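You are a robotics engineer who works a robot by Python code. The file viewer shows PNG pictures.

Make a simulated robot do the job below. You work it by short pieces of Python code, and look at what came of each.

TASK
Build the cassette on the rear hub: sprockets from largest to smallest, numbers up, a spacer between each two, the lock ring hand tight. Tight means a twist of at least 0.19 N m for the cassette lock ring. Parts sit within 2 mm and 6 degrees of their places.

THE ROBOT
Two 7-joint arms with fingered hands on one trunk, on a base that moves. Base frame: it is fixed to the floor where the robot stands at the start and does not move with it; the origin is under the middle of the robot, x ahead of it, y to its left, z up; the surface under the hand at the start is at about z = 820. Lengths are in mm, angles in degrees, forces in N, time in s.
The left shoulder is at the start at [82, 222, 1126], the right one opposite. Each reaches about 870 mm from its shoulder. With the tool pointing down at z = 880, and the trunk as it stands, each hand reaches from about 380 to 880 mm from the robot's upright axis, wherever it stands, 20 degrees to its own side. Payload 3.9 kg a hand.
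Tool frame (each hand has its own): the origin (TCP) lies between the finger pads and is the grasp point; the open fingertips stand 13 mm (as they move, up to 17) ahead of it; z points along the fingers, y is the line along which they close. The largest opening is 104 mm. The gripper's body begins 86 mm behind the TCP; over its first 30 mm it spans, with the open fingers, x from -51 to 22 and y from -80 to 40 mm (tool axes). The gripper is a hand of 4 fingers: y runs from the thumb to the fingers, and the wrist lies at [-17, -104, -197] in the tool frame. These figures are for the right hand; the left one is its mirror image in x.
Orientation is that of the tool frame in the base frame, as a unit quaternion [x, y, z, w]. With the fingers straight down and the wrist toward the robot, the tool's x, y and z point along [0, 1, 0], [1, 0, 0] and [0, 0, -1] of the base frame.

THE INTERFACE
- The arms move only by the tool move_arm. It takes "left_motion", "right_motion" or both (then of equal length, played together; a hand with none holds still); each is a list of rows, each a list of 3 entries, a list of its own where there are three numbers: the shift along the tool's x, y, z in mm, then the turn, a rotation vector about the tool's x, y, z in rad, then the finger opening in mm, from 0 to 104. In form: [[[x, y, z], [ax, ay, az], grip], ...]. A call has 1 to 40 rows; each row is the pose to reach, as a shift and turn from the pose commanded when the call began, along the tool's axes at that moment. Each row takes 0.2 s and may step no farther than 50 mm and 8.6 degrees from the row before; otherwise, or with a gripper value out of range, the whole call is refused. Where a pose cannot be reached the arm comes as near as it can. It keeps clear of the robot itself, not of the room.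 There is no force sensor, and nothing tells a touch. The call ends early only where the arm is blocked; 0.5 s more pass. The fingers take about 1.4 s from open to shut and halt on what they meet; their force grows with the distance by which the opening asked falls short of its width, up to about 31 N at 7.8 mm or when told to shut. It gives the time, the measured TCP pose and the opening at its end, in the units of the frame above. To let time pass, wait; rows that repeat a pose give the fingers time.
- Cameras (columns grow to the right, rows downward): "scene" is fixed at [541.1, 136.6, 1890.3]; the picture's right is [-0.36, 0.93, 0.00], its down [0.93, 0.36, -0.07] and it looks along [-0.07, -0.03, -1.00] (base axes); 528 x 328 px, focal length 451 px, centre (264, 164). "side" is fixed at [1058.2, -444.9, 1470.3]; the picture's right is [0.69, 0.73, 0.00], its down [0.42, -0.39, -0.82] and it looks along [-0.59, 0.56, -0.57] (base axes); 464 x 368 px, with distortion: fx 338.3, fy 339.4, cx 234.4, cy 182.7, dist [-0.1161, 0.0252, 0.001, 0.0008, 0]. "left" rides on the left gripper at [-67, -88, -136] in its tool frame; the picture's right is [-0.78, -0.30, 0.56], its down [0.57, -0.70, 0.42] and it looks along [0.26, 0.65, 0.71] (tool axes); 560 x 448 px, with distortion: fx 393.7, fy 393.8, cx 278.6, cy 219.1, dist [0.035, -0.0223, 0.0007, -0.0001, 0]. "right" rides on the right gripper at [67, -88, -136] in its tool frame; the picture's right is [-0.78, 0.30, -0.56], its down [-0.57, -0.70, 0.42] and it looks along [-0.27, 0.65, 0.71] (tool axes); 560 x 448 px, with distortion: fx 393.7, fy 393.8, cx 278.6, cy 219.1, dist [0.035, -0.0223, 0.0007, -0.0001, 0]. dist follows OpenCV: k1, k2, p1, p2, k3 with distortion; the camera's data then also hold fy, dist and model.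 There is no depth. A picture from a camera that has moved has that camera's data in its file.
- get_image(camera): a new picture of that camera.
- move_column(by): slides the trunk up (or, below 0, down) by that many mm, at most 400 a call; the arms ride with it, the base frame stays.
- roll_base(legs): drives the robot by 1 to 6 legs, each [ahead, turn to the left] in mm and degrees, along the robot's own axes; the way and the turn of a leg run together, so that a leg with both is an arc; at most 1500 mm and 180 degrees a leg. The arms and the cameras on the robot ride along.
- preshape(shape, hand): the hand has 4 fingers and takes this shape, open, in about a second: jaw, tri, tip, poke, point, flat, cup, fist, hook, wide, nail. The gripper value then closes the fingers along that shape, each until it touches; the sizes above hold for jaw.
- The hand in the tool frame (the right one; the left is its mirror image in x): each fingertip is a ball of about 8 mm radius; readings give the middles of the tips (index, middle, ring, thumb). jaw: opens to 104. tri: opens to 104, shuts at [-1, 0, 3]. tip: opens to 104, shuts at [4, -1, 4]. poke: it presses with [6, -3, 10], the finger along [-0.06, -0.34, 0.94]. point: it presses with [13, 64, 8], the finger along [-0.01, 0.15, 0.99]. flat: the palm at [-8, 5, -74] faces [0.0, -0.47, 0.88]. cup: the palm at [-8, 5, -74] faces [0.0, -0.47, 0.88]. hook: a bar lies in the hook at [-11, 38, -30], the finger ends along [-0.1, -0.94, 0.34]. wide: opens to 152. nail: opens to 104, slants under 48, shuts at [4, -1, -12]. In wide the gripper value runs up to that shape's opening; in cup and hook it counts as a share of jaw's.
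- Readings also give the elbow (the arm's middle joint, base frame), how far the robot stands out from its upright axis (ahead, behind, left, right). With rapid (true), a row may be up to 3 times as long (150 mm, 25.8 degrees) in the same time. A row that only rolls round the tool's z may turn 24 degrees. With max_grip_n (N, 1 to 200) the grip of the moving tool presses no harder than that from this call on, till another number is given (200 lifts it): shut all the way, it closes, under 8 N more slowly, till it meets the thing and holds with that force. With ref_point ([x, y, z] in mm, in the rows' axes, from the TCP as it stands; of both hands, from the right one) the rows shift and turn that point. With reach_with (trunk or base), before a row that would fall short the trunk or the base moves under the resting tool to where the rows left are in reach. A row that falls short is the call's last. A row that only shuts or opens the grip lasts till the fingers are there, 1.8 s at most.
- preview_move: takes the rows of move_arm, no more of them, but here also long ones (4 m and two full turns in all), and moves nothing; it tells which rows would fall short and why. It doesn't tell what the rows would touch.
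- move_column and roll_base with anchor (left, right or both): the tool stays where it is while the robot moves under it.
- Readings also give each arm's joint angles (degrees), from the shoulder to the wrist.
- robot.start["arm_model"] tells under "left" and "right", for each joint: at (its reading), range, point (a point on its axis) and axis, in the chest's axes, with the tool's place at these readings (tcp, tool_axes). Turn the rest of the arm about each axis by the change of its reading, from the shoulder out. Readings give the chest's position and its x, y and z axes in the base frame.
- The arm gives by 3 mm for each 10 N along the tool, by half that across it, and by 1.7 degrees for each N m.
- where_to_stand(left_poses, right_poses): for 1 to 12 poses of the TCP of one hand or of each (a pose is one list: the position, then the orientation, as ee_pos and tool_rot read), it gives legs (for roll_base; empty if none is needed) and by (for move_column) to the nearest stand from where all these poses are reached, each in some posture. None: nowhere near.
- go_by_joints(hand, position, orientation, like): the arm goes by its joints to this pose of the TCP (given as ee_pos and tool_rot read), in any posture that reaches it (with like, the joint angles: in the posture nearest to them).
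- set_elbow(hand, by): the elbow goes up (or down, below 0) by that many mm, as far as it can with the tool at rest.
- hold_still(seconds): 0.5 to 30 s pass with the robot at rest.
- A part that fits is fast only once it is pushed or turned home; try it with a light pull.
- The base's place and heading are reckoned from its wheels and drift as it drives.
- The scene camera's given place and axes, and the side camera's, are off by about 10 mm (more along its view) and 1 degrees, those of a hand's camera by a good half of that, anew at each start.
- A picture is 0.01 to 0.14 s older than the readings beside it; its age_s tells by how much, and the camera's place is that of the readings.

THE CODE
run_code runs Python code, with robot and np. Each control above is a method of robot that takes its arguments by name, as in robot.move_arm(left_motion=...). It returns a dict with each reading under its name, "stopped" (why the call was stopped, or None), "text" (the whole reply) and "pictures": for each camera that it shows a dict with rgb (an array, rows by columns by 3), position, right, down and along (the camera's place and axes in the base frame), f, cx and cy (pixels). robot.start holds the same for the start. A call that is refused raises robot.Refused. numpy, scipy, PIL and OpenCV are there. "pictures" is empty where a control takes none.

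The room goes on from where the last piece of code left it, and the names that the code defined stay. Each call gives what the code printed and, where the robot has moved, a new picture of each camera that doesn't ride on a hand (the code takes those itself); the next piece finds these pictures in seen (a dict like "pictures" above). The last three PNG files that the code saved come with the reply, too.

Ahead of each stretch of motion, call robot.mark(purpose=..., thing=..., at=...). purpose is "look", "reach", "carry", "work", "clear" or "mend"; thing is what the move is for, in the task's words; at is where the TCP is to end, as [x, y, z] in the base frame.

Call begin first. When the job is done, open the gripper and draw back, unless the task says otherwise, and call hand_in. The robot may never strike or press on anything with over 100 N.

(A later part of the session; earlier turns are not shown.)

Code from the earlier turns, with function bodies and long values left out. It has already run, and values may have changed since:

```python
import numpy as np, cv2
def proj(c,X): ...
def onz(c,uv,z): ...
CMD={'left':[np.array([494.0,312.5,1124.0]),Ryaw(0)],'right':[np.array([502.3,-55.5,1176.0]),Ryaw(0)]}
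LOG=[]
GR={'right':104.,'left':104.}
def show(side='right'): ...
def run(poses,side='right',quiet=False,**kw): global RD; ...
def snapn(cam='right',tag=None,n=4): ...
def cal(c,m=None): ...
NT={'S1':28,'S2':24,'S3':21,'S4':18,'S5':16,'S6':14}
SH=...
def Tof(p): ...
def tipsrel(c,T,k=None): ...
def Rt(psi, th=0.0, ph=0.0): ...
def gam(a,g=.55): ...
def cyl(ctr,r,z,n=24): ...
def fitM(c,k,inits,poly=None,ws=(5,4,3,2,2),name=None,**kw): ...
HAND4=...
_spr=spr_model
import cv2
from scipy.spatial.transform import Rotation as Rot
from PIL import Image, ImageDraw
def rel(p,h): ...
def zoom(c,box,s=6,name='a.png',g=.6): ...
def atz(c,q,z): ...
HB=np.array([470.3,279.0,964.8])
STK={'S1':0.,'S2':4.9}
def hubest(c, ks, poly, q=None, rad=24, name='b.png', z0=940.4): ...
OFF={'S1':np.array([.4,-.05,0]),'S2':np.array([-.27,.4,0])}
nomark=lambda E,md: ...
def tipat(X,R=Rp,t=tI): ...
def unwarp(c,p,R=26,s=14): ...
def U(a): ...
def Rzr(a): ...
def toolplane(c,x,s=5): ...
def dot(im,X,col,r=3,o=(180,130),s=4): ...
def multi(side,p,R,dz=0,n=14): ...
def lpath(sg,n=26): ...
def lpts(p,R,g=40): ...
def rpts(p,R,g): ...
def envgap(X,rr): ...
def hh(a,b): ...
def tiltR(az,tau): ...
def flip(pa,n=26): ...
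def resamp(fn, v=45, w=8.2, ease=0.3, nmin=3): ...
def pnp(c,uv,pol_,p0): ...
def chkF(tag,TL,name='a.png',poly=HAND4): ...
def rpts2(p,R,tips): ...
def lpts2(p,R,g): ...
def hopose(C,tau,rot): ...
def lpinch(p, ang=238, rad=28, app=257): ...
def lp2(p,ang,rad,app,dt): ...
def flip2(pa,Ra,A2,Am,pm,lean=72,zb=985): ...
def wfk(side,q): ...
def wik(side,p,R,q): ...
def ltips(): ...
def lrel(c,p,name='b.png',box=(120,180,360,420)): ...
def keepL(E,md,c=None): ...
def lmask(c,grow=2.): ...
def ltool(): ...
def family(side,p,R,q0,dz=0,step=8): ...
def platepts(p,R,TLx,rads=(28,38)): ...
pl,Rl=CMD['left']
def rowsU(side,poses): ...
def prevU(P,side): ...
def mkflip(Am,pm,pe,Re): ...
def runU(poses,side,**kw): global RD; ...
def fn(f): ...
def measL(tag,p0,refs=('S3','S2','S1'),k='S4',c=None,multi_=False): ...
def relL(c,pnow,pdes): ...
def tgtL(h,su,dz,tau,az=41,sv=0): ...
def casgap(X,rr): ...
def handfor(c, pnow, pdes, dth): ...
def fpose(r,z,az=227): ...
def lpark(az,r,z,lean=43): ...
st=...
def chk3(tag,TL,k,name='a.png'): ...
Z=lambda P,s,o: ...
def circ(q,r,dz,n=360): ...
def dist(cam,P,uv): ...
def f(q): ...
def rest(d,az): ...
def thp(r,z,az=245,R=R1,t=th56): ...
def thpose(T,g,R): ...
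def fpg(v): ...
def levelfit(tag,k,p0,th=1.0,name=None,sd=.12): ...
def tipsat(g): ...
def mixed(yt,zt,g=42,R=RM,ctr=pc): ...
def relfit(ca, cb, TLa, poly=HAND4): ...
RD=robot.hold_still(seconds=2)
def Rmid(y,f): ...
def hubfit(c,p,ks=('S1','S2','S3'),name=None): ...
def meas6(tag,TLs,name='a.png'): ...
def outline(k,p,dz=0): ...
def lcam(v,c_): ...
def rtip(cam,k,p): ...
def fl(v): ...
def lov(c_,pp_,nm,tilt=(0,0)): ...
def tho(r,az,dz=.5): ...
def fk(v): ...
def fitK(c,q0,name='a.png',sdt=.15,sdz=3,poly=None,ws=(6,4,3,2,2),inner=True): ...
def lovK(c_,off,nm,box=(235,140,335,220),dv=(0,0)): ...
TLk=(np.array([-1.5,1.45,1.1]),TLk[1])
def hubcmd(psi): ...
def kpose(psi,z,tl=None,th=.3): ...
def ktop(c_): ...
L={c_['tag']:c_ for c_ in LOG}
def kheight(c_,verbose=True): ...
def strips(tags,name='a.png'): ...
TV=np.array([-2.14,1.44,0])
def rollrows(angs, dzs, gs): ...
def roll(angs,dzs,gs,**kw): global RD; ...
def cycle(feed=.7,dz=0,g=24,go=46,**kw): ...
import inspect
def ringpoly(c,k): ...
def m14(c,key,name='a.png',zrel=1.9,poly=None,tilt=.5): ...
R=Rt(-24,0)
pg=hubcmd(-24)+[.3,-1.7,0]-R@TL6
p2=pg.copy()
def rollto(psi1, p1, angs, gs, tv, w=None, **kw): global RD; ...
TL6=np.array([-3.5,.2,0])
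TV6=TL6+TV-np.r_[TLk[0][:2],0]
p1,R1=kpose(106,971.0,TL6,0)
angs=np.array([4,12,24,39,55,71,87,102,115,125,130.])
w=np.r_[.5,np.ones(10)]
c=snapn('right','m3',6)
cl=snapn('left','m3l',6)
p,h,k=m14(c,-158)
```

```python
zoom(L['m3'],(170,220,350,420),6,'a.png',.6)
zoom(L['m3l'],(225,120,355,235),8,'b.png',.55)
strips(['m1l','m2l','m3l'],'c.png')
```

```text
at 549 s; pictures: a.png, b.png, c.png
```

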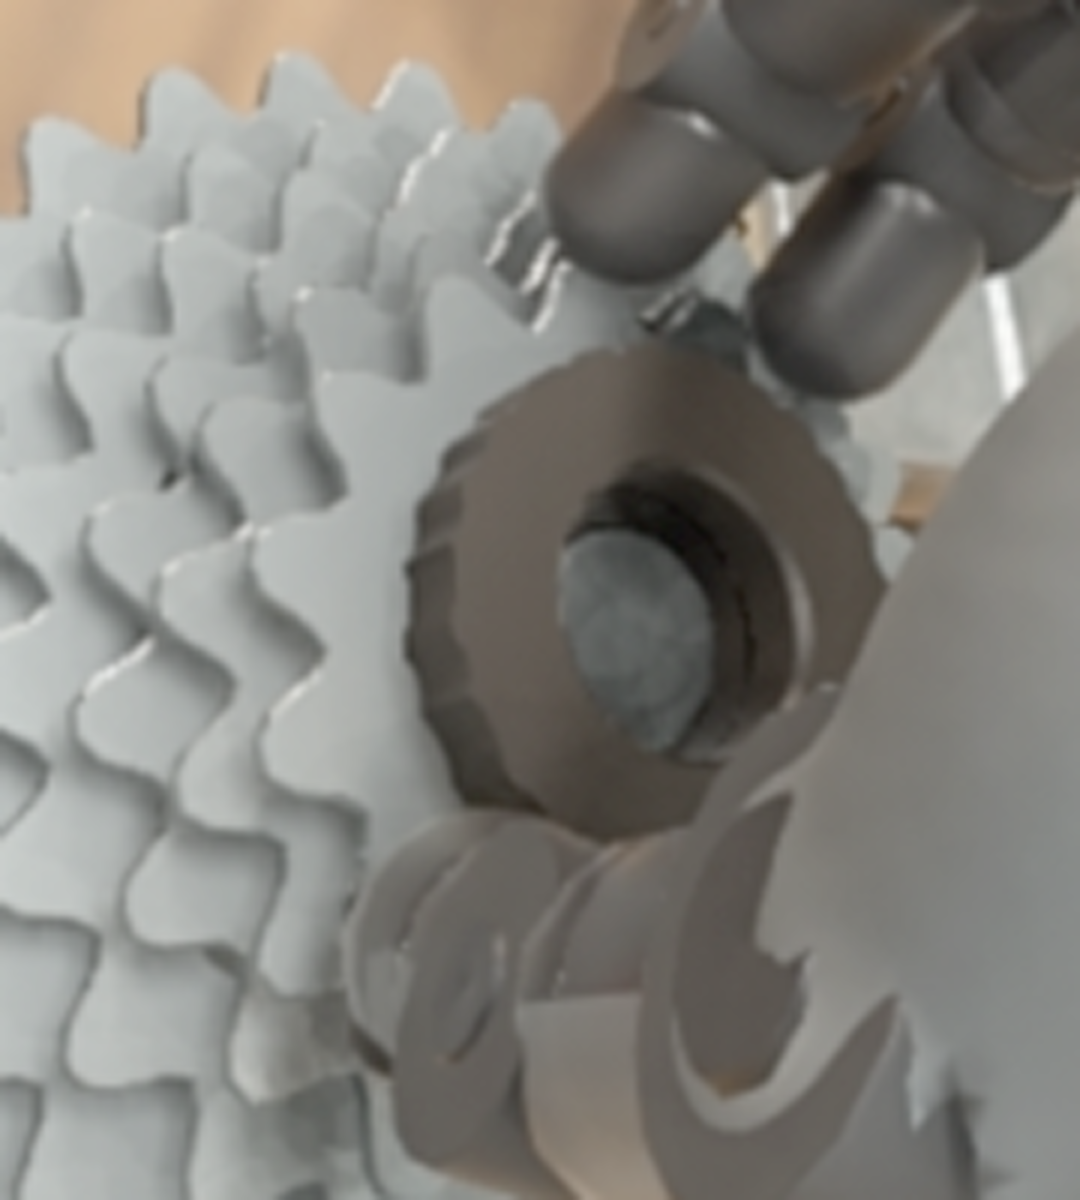

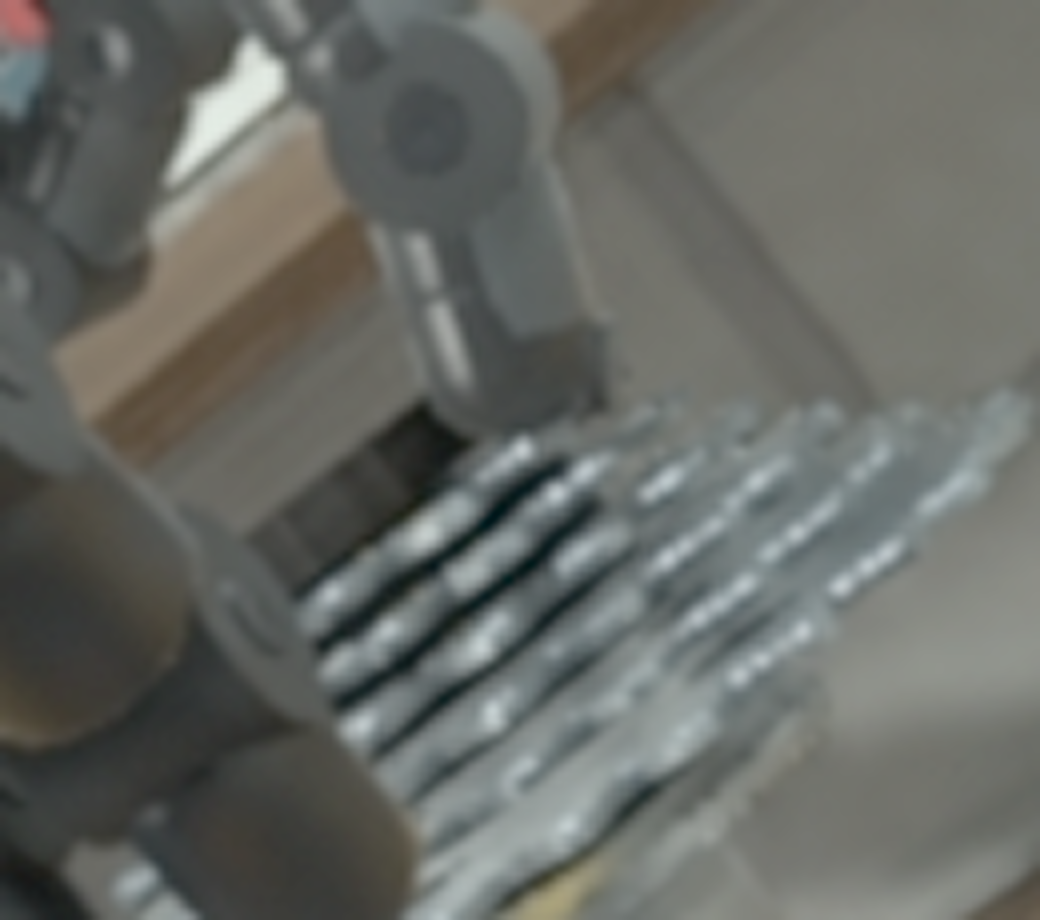

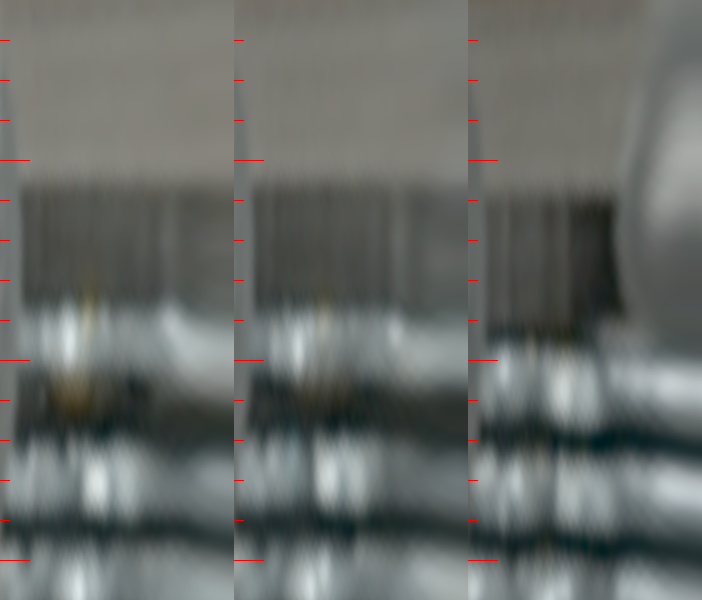

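```python
c=L['m3']; cam=cal(c)
# tooth tips clicked in the zoom (box 170,220; x6)
pts=np.array([[445,280],[322,378],[255,545],[262,745]])/6+[170,220]-.5+1/12
for z in (h[2]+.6,h[2]+1.9):
    X=np.array([onz(cam,uv,z) for uv in pts]); d=X[:,:2]-h[:2]; print(z,np.hypot(*d.T).round(1),(np.degrees(np.arctan2(d[:,1],d[:,0]))%360).round(1))
pl=ringpoly(c,k); keep=lambda E,md: np.array([cv2.pointPolygonTest(pl,(float(u),float(v)),False)<0 for u,v in E['m']])&~E['face']
st=[[h[0]+dx,h[1]+dy,h[2]+1.2,tx,ty,key] for dx,dy in ((0,0),(1,-1),(-1,-1)) for tx,ty in ((0,0),(2,0),(1.5,1.5)) for key in (108,113,118,123,128)]
p=fitM(c,'S6',st,poly=HAND4,prior=(np.array([*h[:2],h[2]+1.2,1,0,118]),np.array([2,2,.5,2,2,30])),keep=keep,name='a.png'); rel(p,np.r_[h,0,0,-130.6]); tipsrel(c,Tof(p))
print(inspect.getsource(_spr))
```

```text
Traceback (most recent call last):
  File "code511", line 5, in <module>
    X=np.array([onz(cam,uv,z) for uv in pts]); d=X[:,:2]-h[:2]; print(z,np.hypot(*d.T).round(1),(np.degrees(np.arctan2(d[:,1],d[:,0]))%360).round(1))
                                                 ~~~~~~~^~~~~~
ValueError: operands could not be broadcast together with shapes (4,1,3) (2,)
at 549 s; pictures: none, as the robot has not moved
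```

```python
for z in (h[2]+.6,h[2]+1.9):
    X=onz(cam,pts,z); d=X[:,:2]-h[:2]; print(z,np.hypot(*d.T).round(1),(np.degrees(np.arctan2(d[:,1],d[:,0]))%360).round(1))
pl=ringpoly(c,k); keep=lambda E,md: np.array([cv2.pointPolygonTest(pl,(float(u),float(v)),False)<0 for u,v in E['m']])&~E['face']
st=[[h[0]+dx,h[1]+dy,h[2]+1.2,tx,ty,key] for dx,dy in ((0,0),(1,-1),(-1,-1)) for tx,ty in ((0,0),(2,0),(1.5,1.5)) for key in (108,113,118,123,128)]
p=fitM(c,'S6',st,poly=HAND4,prior=(np.array([*h[:2],h[2]+1.2,1,0,118]),np.array([2,2,.5,2,2,30])),keep=keep,name='a.png'); rel(p,np.r_[h,0,0,-130.6]); tipsrel(c,Tof(p))
```

```text
964.332304084408 [29.6 29.9 30.4 31. ] [160.9 188.4 214.8 239.8]
965.6323040844079 [29.4 30.2 31.  31.7] [162.8 189.9 215.7 240. ]
score 23 S6 [470.05 278.   965.05   2.62  -0.59 110.3 ] 16 med 0.20 [0.19 0.41 0.38 0.66 0.71 0.18]
rel [ 0.63 -0.66  1.31] tilt 2.7 az 257 along u 0.51 v -0.76 dkey 240.90
   tip r 34.7 ang 19.2 h 3.3 
   tip r 34.3 ang -14.2 h 2.9 
   tip r 26.9 ang -99.4 h 68.3 
   tip r 28.2 ang 166.9 h 6.4 
   in tool [-4.7  -1.44  8.73] axis [ 1.39 -2.43] tool [465.14 278.07 973.78]
at 549 s; pictures: a.png
```

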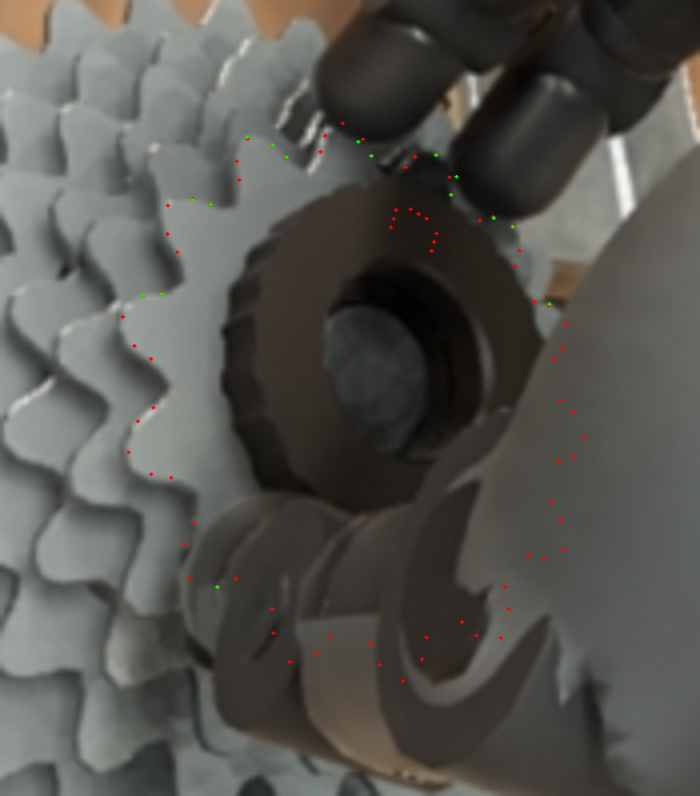

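```python
for t in ('k9','k10','k11','m0'):
    c_=[x for x in LOG if x['tag']==t][-1]; print(t,c_['rd']['right_ee_pos'],c_['cmd']['right'][0].round(1),c_['rd']['right_grip_width'],c_['rd']['right_fingertips'])
p1,R1=kpose(-24,982,None,0)
angs=-np.r_[0,4,12,28,47,67,87,105,118,126,130.]; w=np.r_[.6,np.ones(10)]
rollto(-24,p1,angs,[47,47,47,44]+[41]*7,TV,w)
c=snapn('right','m4',6); L['m4']=c
cl=snapn('left','m4l',6); L['m4l']=cl
zoom(c,(160,210,360,420),6,'c.png',.5)
p,h,k=m14(c,110.3,tilt=2,zrel=1.4)
tipsrel(c,Tof(p))
lov(cl,[0,0,1.3],'b.png'); kheight(cl)
```

```text
k9 [468.2, 276.3, 977.5] [468.2 276.4 978.6] 33.6 [[9.3, 24.1, 3.5], [-12.1, 24.9, 3.5], [-31.0, -7.0, -60.7], [0.4, -24.1, 3.1]]
k10 [468.8, 275.2, 977.1] [468.2 276.4 978.6] 34.7 [[9.1, 25.8, 4.3], [-11.0, 24.8, 2.9], [-29.6, -7.3, -59.7], [0.5, -25.4, 2.6]]
k11 [469.5, 276.3, 978.1] [468.2 276.4 977.6] 40.6 [[9.0, 27.4, 3.7], [-10.7, 29.6, 3.6], [-30.8, -6.3, -55.3], [-0.2, -26.9, 3.5]]
m0 [469.5, 276.3, 978.1] [468.2 276.4 977.6] 40.6 [[9.0, 27.4, 3.7], [-10.7, 29.6, 3.6], [-30.8, -6.3, -55.3], [-0.2, -26.9, 3.5]]
shift [ -2.2   -1.15 -11.  ]
t 551.9 stop None pos [469.0, 280.0, 981.8] d [-0.3 -1.2 -0.2] yaw -23.8 drot [-0.12  0.19  0.17] grip 40.8
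   tips [[9.1, 28.4, 4.0], [-11.5, 27.5, 4.5], [-30.4, -7.0, -53.6], [-0.1, -29.5, 3.6]] q [108.8, 14.0, -113.8, 99.0, 84.3, -78.9, 154.8] elbow [430.7, 31.2, 1392.4] chest [37.4, 8.7, 1299.2]
lock [471.73 277.98 975.11   0.12  -0.07] 60 med 0.48 [0.11 0.18 0.28 0.14 0.14]
score 66 S1 [ 471.23  277.97  941.65    0.01    0.05 -130.47] 37 med 0.11 [0.08 0.1  0.2  0.11 0.12 0.05]
score 42 S2 [ 472.36  277.93  946.99   -0.29   -0.22 -129.92] 25 med 0.23 [0.11 0.14 0.23 0.12 0.13 0.09]
score 51 S3 [ 471.63  278.1   951.54   -0.05   -0.06 -129.99] 15 med 0.16 [0.15 0.16 0.27 0.14 0.14 0.15]
hub [[471.63, 277.92, 965.85], [472.09, 278.33, 966.29], [471.83, 277.9, 965.84]]
score 29 S6 [472.22 277.52 967.29   2.26   1.08 109.54] 17 med 0.20 [0.15 0.24 0.27 0.31 0.4  0.16]
ring rel [-0.11 -0.07  9.12]
rel [ 0.37 -0.53  1.3 ] tilt 2.5 az 296 along u 0.64 v -0.11 dkey 240.14
   tip r 28.0 ang -112.6 h 10.4 
   tip r 27.4 ang -156.2 h 10.5 
   tip r 30.1 ang 115.0 h 67.9 
   tip r 31.7 ang 45.4 h 9.2 
   in tool [-0.53  1.9  13.83] axis [-1.58  1.89] tool [470.69 278.76 981.12]
m4l spacer band -3.69 top edge 8.44 -> top 9.28
at 552 s; pictures: scene, side, c.png, a.png, b.png
```

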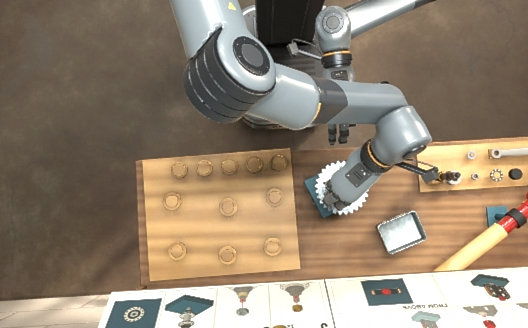

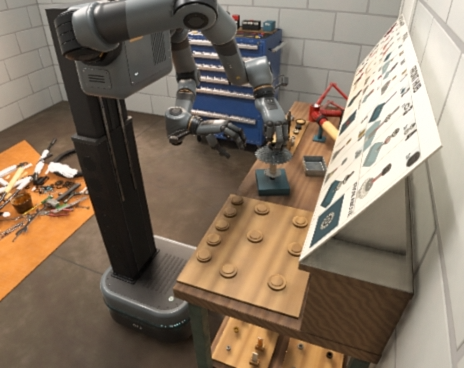

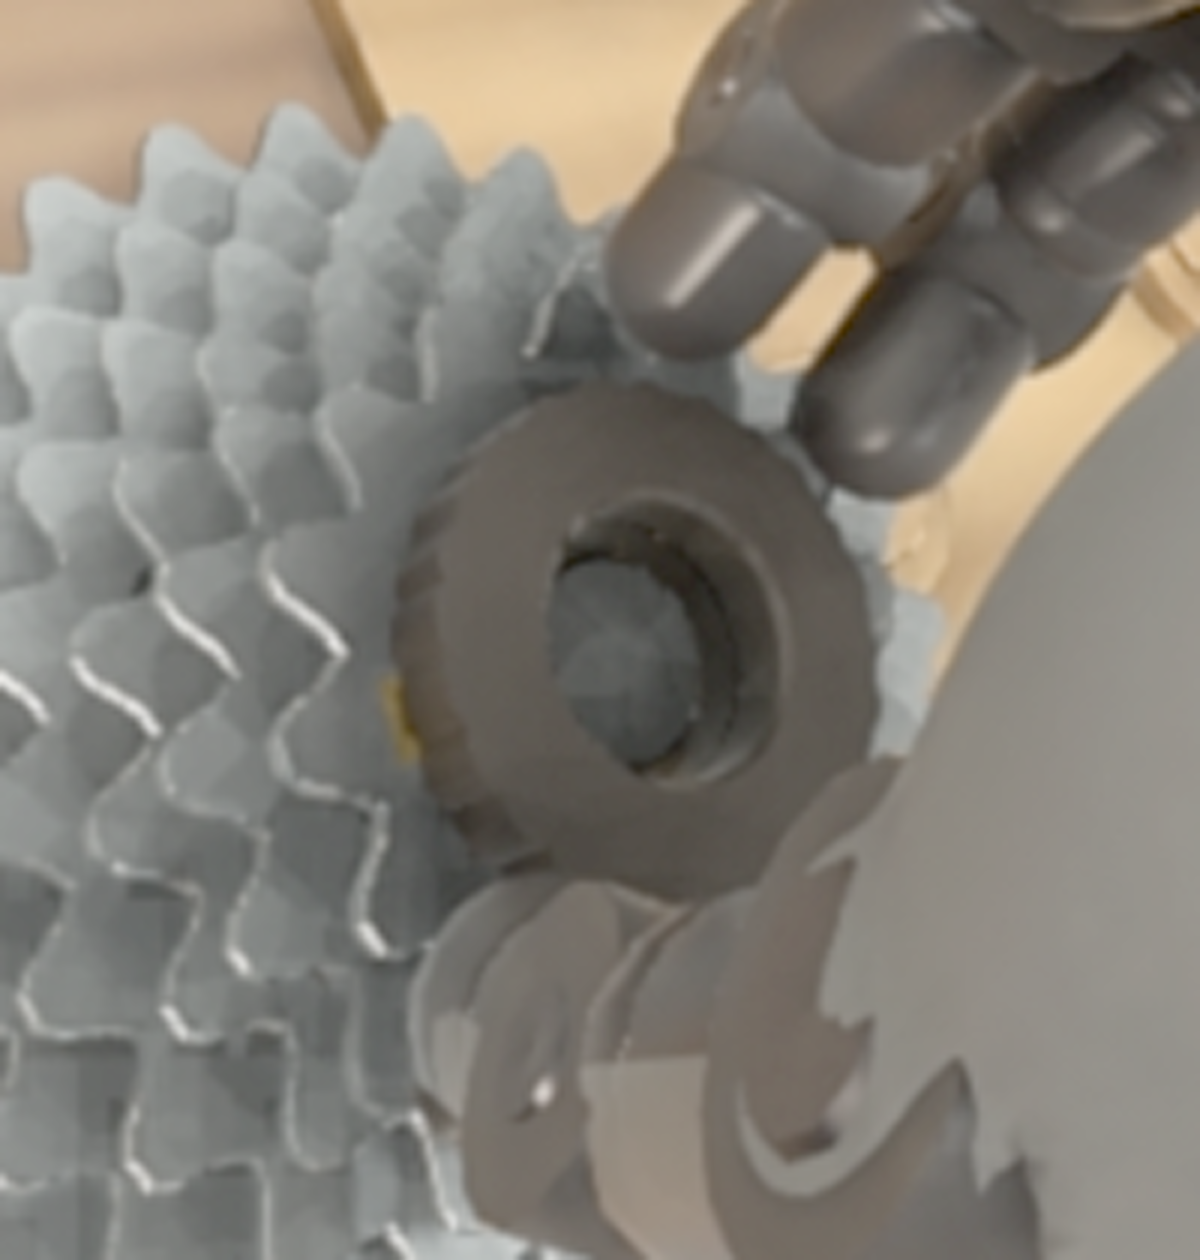

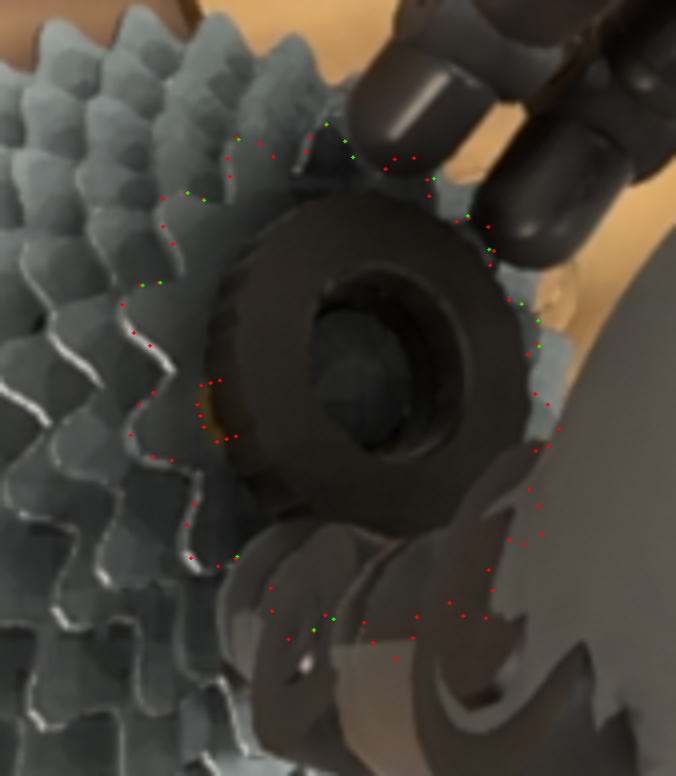

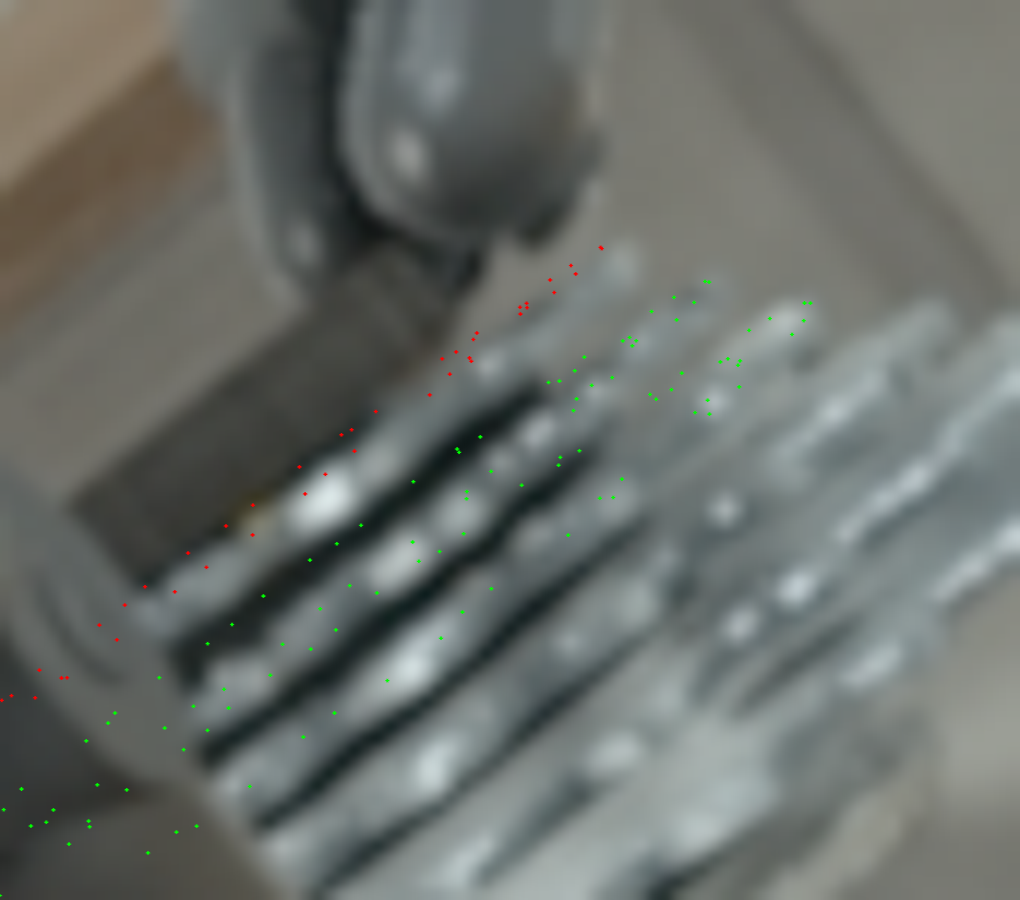

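```python
def drag(angs,zs,gs,tv,**kw):
    p0,R0=CMD['right']; R1=R0@Rot.from_rotvec([0,0,-np.radians(angs[-1])]).as_matrix(); p1=p0+R0@tv-R1@tv; p1[2]=zs[-1]
    w=(np.array(zs)-p0[2])/(zs[-1]-p0[2]) if abs(zs[-1]-p0[2])>1e-6 else None
    rollto(None,p1,np.array(angs,float),gs,tv,w,**kw)
TVd=TV+[-.8,0,0]
angs=[0,0,4,13,26,41,57,73,88,101,110,114]
drag(angs,[978.2]+[977.0]*11,[41]*12,TVd)
c=snapn('right','m5',6); L['m5']=c
cl=snapn('left','m5l',6); L['m5l']=cl
zoom(c,(160,210,360,420),6,'c.png',.5)
p,h,k=m14(c,-137,tilt=2,zrel=1.4)
tipsrel(c,Tof(p))
lov(cl,[0,0,1.3],'b.png'); kheight(cl)
```

```text
shift [0. 0. 5.]
t 554.8 stop None pos [467.4, 275.8, 978.1] d [ 0.9 -0.6  1.1] yaw 89.9 drot [ 0.11 -0.23 -0.11] grip 41.6
   tips [[9.0, 28.8, 3.9], [-11.5, 27.5, 4.5], [-30.4, -7.0, -53.6], [-0.1, -29.5, 3.6]] q [106.7, 39.3, -131.4, 105.2, 10.2, -3.3, 99.5] elbow [483.3, -86.2, 1406.7] chest [37.7, 8.2, 1299.0]
lock [470.8  277.92 973.99   0.08   0.07] 66 med 0.33 [0.13 0.17 0.3  0.14 0.14]
score 64 S1 [ 470.48  278.18  940.26    0.01   -0.06 -130.45] 25 med 0.14 [0.07 0.14 0.21 0.11 0.14 0.09]
score 54 S2 [ 471.29  278.39  944.79    0.18   -0.06 -130.34] 18 med 0.18 [0.09 0.16 0.22 0.12 0.14 0.13]
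score 43 S3 [ 470.81  278.76  949.77    0.03   -0.01 -129.73] 15 med 0.08 [0.11 0.21 0.26 0.13 0.15 0.16]
hub [[470.88, 278.13, 964.46], [471.02, 278.79, 964.09], [471.01, 278.56, 964.07]]
score 20 S6 [ 471.9   278.28  965.6     0.62    0.78 -145.45] 12 med 0.13 [0.23 0.24 0.3  0.7  0.52 0.26]
ring rel [-0.18 -0.57  9.78]
rel [ 0.93 -0.21  1.39] tilt 1.0 az 321 along u 0.86 v -0.42 dkey -14.85
   tip r 28.8 ang -101.3 h 7.8 
   tip r 26.7 ang -144.5 h 7.6 
   tip r 28.4 ang 127.3 h 66.3 
   tip r 31.9 ang 51.0 h 8.9 
   in tool [-2.32  2.43 12.19] axis [-0.9  -0.59] tool [469.55 275.86 977.78]
m5l spacer band -3.01 top edge 8.51 -> top 8.67
at 555 s; pictures: scene, side, c.png, a.png, b.png
```

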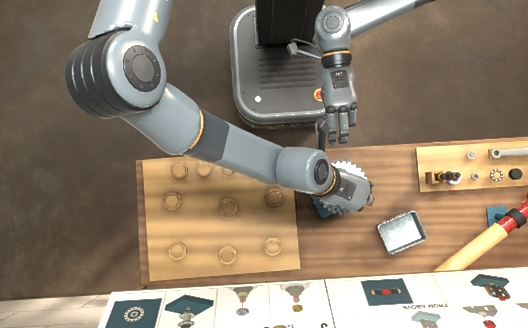

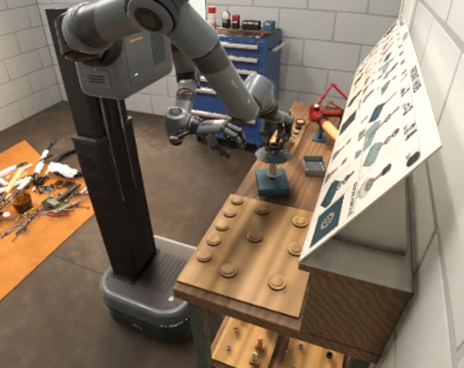

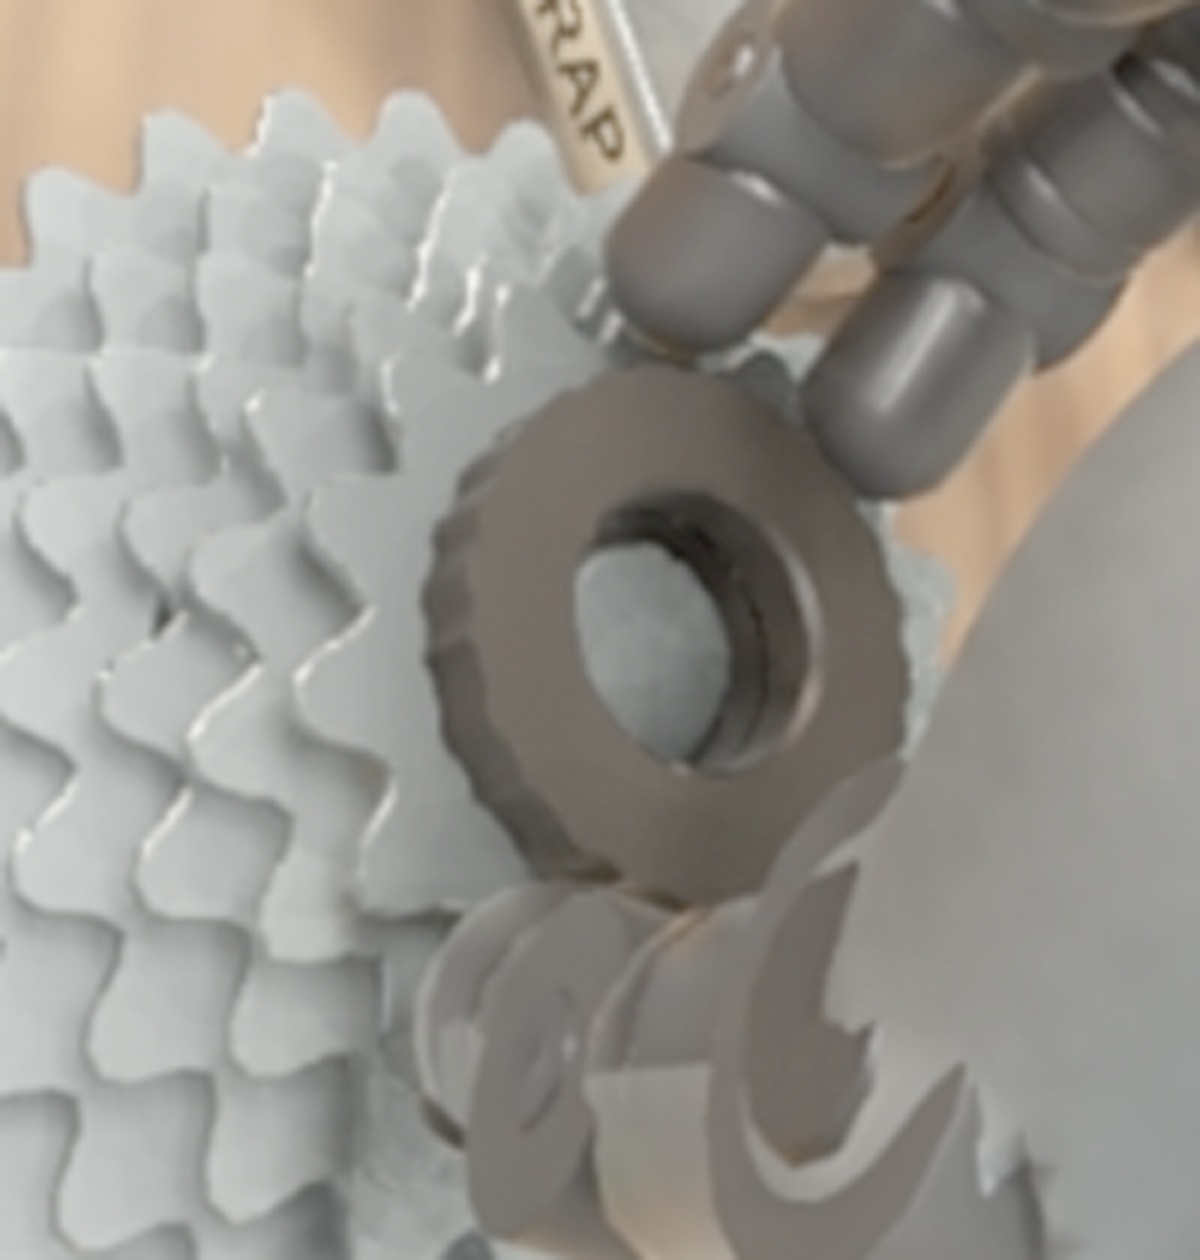

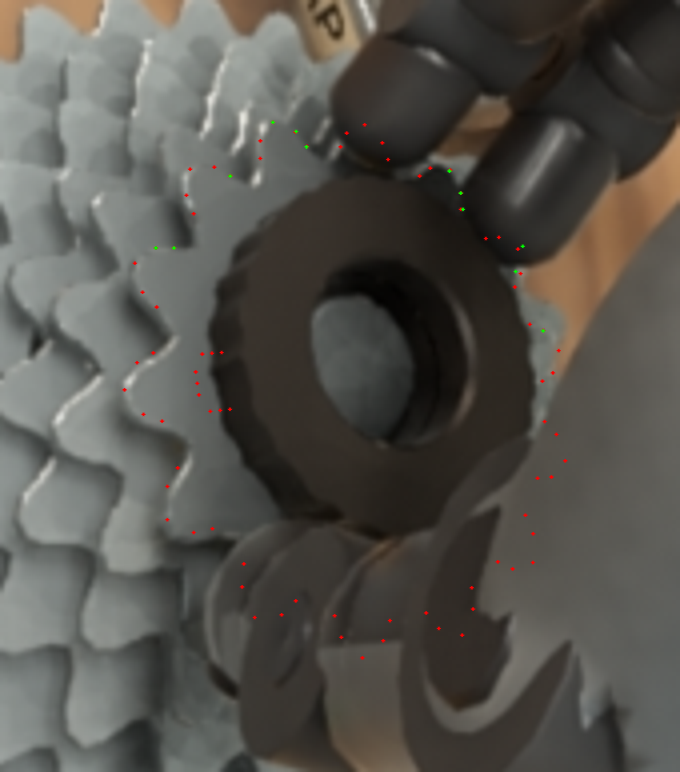

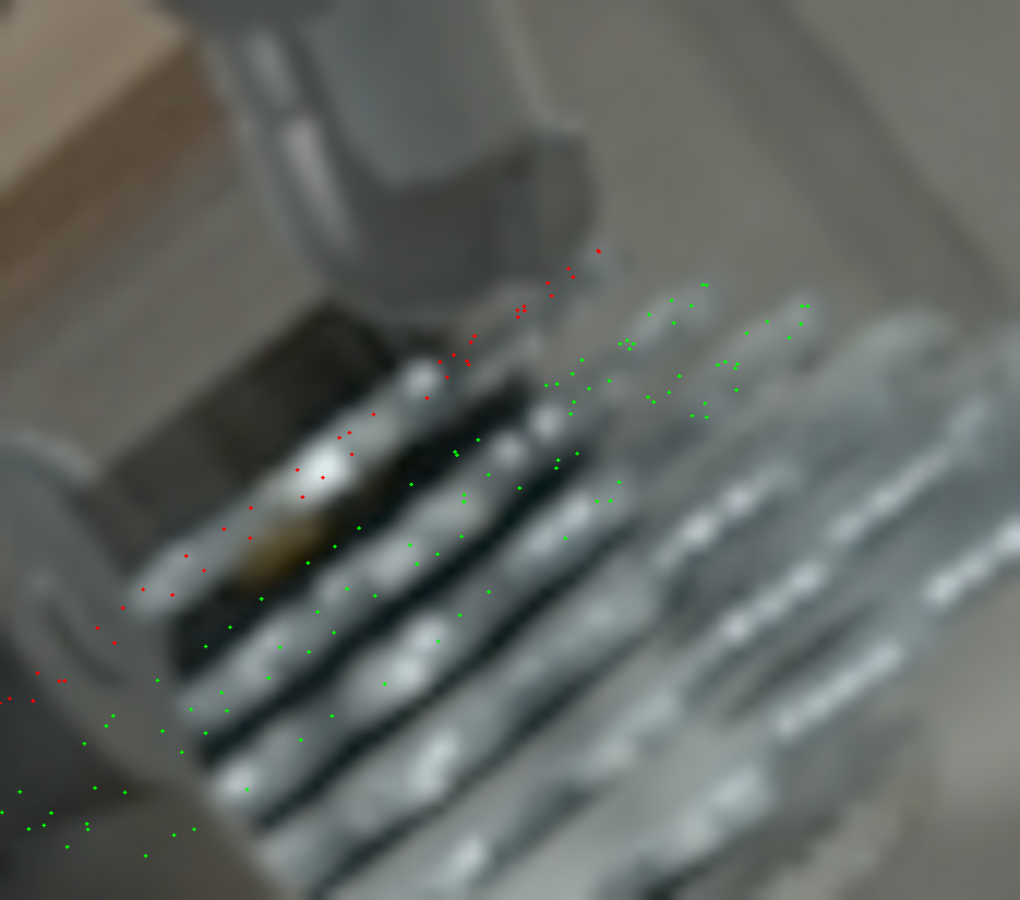

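```python
print([(i,c_['tag']) for i,c_ in enumerate(LOG)][-130:])
```

```text
[(261, 'r4f'), (262, 'zl18'), (263, 'r4g'), (264, 'zl19'), (265, 'r4h'), (266, 'zl20'), (267, 's5'), (268, 's5a'), (269, 's5b'), (270, 's5c'), (271, 's5d'), (272, 's5e'), (273, 's5f'), (274, 's5g'), (275, 's5h'), (276, 'zl21'), (277, 's5i'), (278, 'zl22'), (279, 's5j'), (280, 's5k'), (281, 'zl23'), (282, 'r5a'), (283, 'r5b'), (284, 'r5c'), (285, 'r5d'), (286, 'r5e'), (287, 'r5f'), (288, 'r5g'), (289, 'zl24'), (290, 'r5h'), (291, 'zl25'), (292, 'r5i'), (293, 'zl26'), (294, 'r5j'), (295, 'zl27'), (296, 's6a'), (297, 's6b'), (298, 's6c'), (299, 's6d'), (300, 'zl28'), (301, 's6e'), (302, 'zl29'), (303, 's6f'), (304, 'zl30'), (305, 's6g'), (306, 'zl31'), (307, 's6h'), (308, 's6i'), (309, 'zl32'), (310, 's6j'), (311, 's6k'), (312, 's6l'), (313, 's6m'), (314, 'zl33'), (315, 's6n'), (316, 's6o'), (317, 's6p'), (318, 's6q'), (319, 'zl34'), (320, 's6r'), (321, 'zl35'), (322, 's6s'), (323, 's6t'), (324, 's6u'), (325, 'zl36'), (326, 's6v'), (327, 'zl37'), (328, 's6w'), (329, 's6w2'), (330, 'zl38'), (331, 's6x'), (332, 's6y'), (333, 's6z'), (334, 's7a'), (335, 's7b'), (336, 's7c'), (337, 's7d'), (338, 's7e'), (339, 'zl39'), (340, 's7f'), (341, 'zl40'), (342, 's7g'), (343, 'zl41'), (344, 's7h'), (345, 'zl42'), (346, 's7i'), (347, 'zl43'), (348, 's7j'), (349, 'zl44'), (350, 's7k'), (351, 'zl45'), (352, 's7l'), (353, 'zl46'), (354, 'k1'), (355, 'k2'), (356, 'k3'), (357, 'k4'), (358, 'zl47'), (359, 'k5'), (360, 'zl48'), (361, 'k6'), (362, 'zl49'), (363, 'k7'), (364, 'zl50'), (365, 'k8'), (366, 'zl51'), (367, 'k9'), (368, 'zl52'), (369, 'zm3'), (370, 'zm4'), (371, 'zm5'), (372, 'zm6'), (373, 'k10'), (374, 'zm7'), (375, 'zm8'), (376, 'zm9'), (377, 'zm10'), (378, 'k11'), (379, 'm0'), (380, 'm0l'), (381, 'm1'), (382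, 'm1l'), (383, 'm2'), (384, 'm2l'), (385, 'm3'), (386, 'm3l'), (387, 'm4'), (388, 'm4l'), (389, 'm5'), (390, 'm5l')]
at 555 s; pictures: none, as the robot has not moved
```

```python
def topview(c,ctr,z,half=36,s=10,g=.6):
    cam=cal(c); a=np.arange(-half,half,1/s); X=np.stack([ctr[0]+a[None]+0*a[:,None],ctr[1]-a[:,None]+0*a[None],np.full((len(a),len(a)),z)],-1)
    uv=proj(cam,X.reshape(-1,3)).reshape(len(a),len(a),2).astype(np.float32); return cv2.remap(gam(c['rgb'],g),uv[...,0],uv[...,1],cv2.INTER_CUBIC)
ims=[cv2.resize(gam(LOG[i]['rgb'][200:430,150:380],.6),None,fx=3,fy=3,interpolation=cv2.INTER_CUBIC) for i in (294,296,338,352)]
Image.fromarray(np.vstack([np.hstack(ims[:2]),np.hstack(ims[2:])])).save('a.png')
Image.fromarray(np.hstack([topview(LOG[294],HB,HB[2],28,12),topview(LOG[352],HB,HB[2],28,12)])).save('b.png')
```

```text
at 555 s; pictures: a.png, b.png
```

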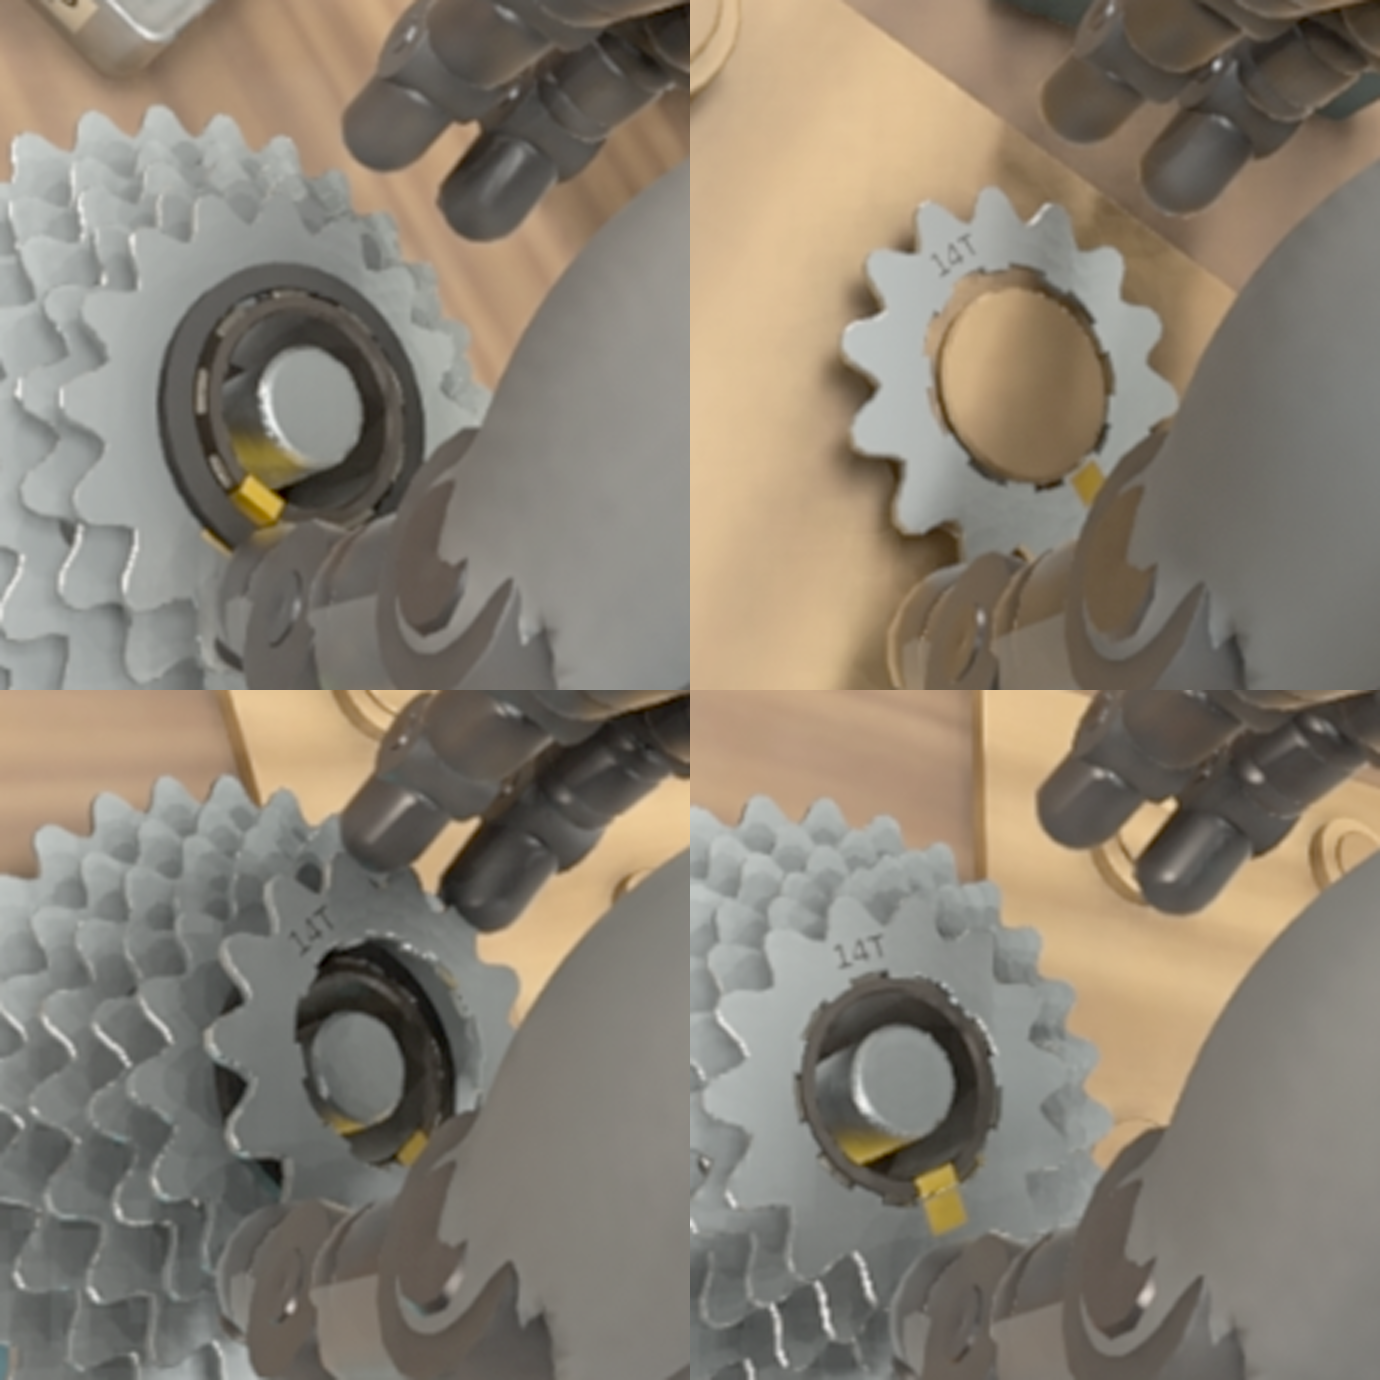

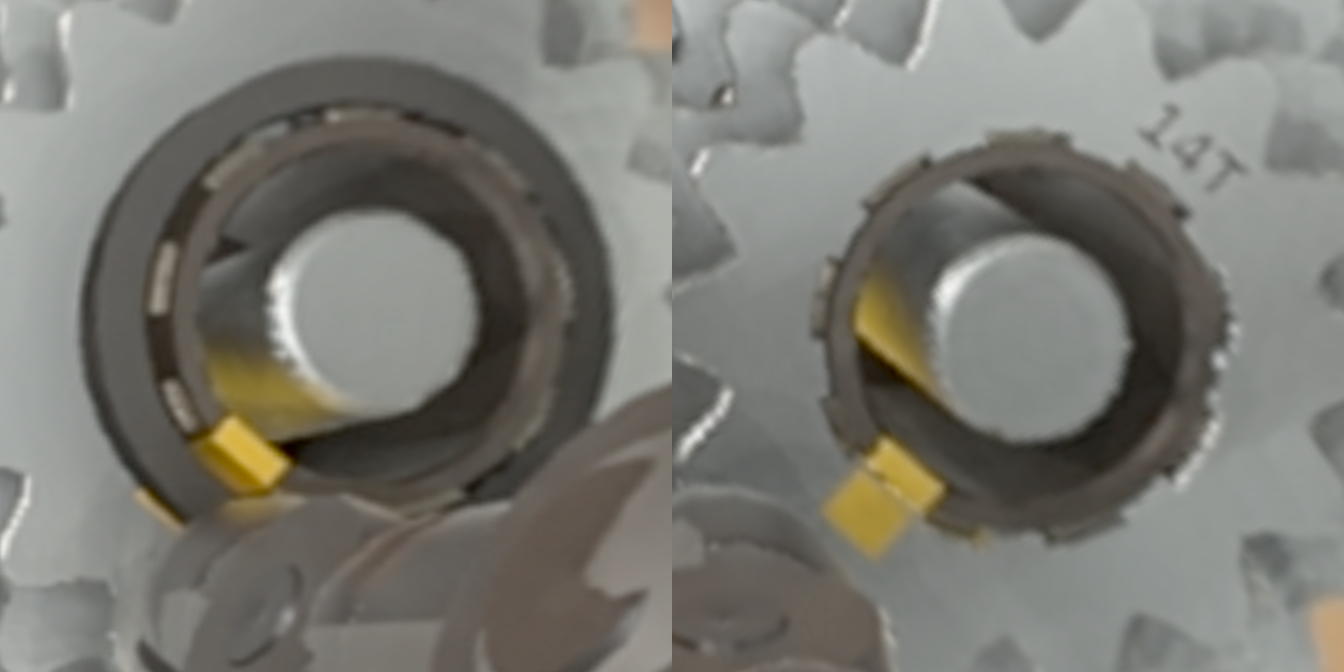

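```python
R=Rt(-24,0); pg=hubcmd(-24)+[.3,-.4,0]-R@TL6; pg[2]=979.5
angs=-np.r_[0,4,12,28,47,67,87,101,110,114.]; w=np.r_[1,np.ones(9)]
p0=CMD['right'][0]
pg[2]=981
rollto(-24,pg,angs,[44,50,58]+[63]*7,TV,w)
c=snapn('right','m6',6); L['m6']=c
p,h,k=m14(c,111,tilt=2,zrel=1.3)
tipsrel(c,Tof(p))
cl=snapn('left','m6l',6); L['m6l']=cl
lov(cl,[0,0,1.3],'b.png'); kheight(cl)
```

```text
shift [-3.38  1.65 -4.  ]
t 557.3 stop None pos [472.7, 281.3, 979.8] d [ 1.1 -0.8 -1.2] yaw -23.8 drot [0.16 0.38 0.17] grip 61.4
   tips [[10.4, 39.5, 4.3], [-11.3, 38.5, 3.9], [-30.4, -7.0, -53.6], [-0.4, -40.1, 3.2]] q [107.0, 14.6, -112.6, 98.3, 82.8, -80.2, 154.2] elbow [436.5, 27.9, 1385.5] chest [37.7, 7.9, 1300.1]
lock [470.76 279.34 976.04   0.2    0.08] 60 med 0.40 [0.13 0.2  0.32 0.14 0.14]
score 72 S1 [ 470.51  278.95  941.94    0.18    0.04 -130.36] 41 med 0.12 [0.08 0.1  0.18 0.09 0.12 0.04]
score 50 S2 [ 470.95  278.83  947.3    -0.09   -0.06 -130.69] 22 med 0.15 [0.12 0.15 0.23 0.13 0.13 0.11]
score 48 S3 [ 470.73  279.26  952.16   -0.08   -0.09 -130.02] 17 med 0.12 [0.15 0.17 0.28 0.14 0.13 0.15]
hub [[470.91, 278.9, 966.14], [470.68, 279.23, 966.6], [470.93, 279.06, 966.46]]
score 30 S6 [471.98 279.05 967.93   0.84   1.79 112.67] 23 med 0.14 [0.09 0.16 0.25 0.24 0.32 0.11]
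ring rel [-0.08  0.28  9.64]
rel [ 1.14 -0.02  1.54] tilt 2.0 az 335 along u 1.04 v -0.47 dkey 243.27
   tip r 40.1 ang -116.9 h 10.3 
   tip r 37.7 ang -149.2 h 10.7 
   tip r 29.2 ang 112.5 h 66.8 
   tip r 41.9 ang 39.9 h 8.9 
   in tool [-3.04  1.41 13.42] axis [-0.04  1.75] tool [471.96 282.38 981.36]
m6l spacer band -3.25 top edge 8.46 -> top 8.86
at 557 s; pictures: scene, side, a.png, b.png
```

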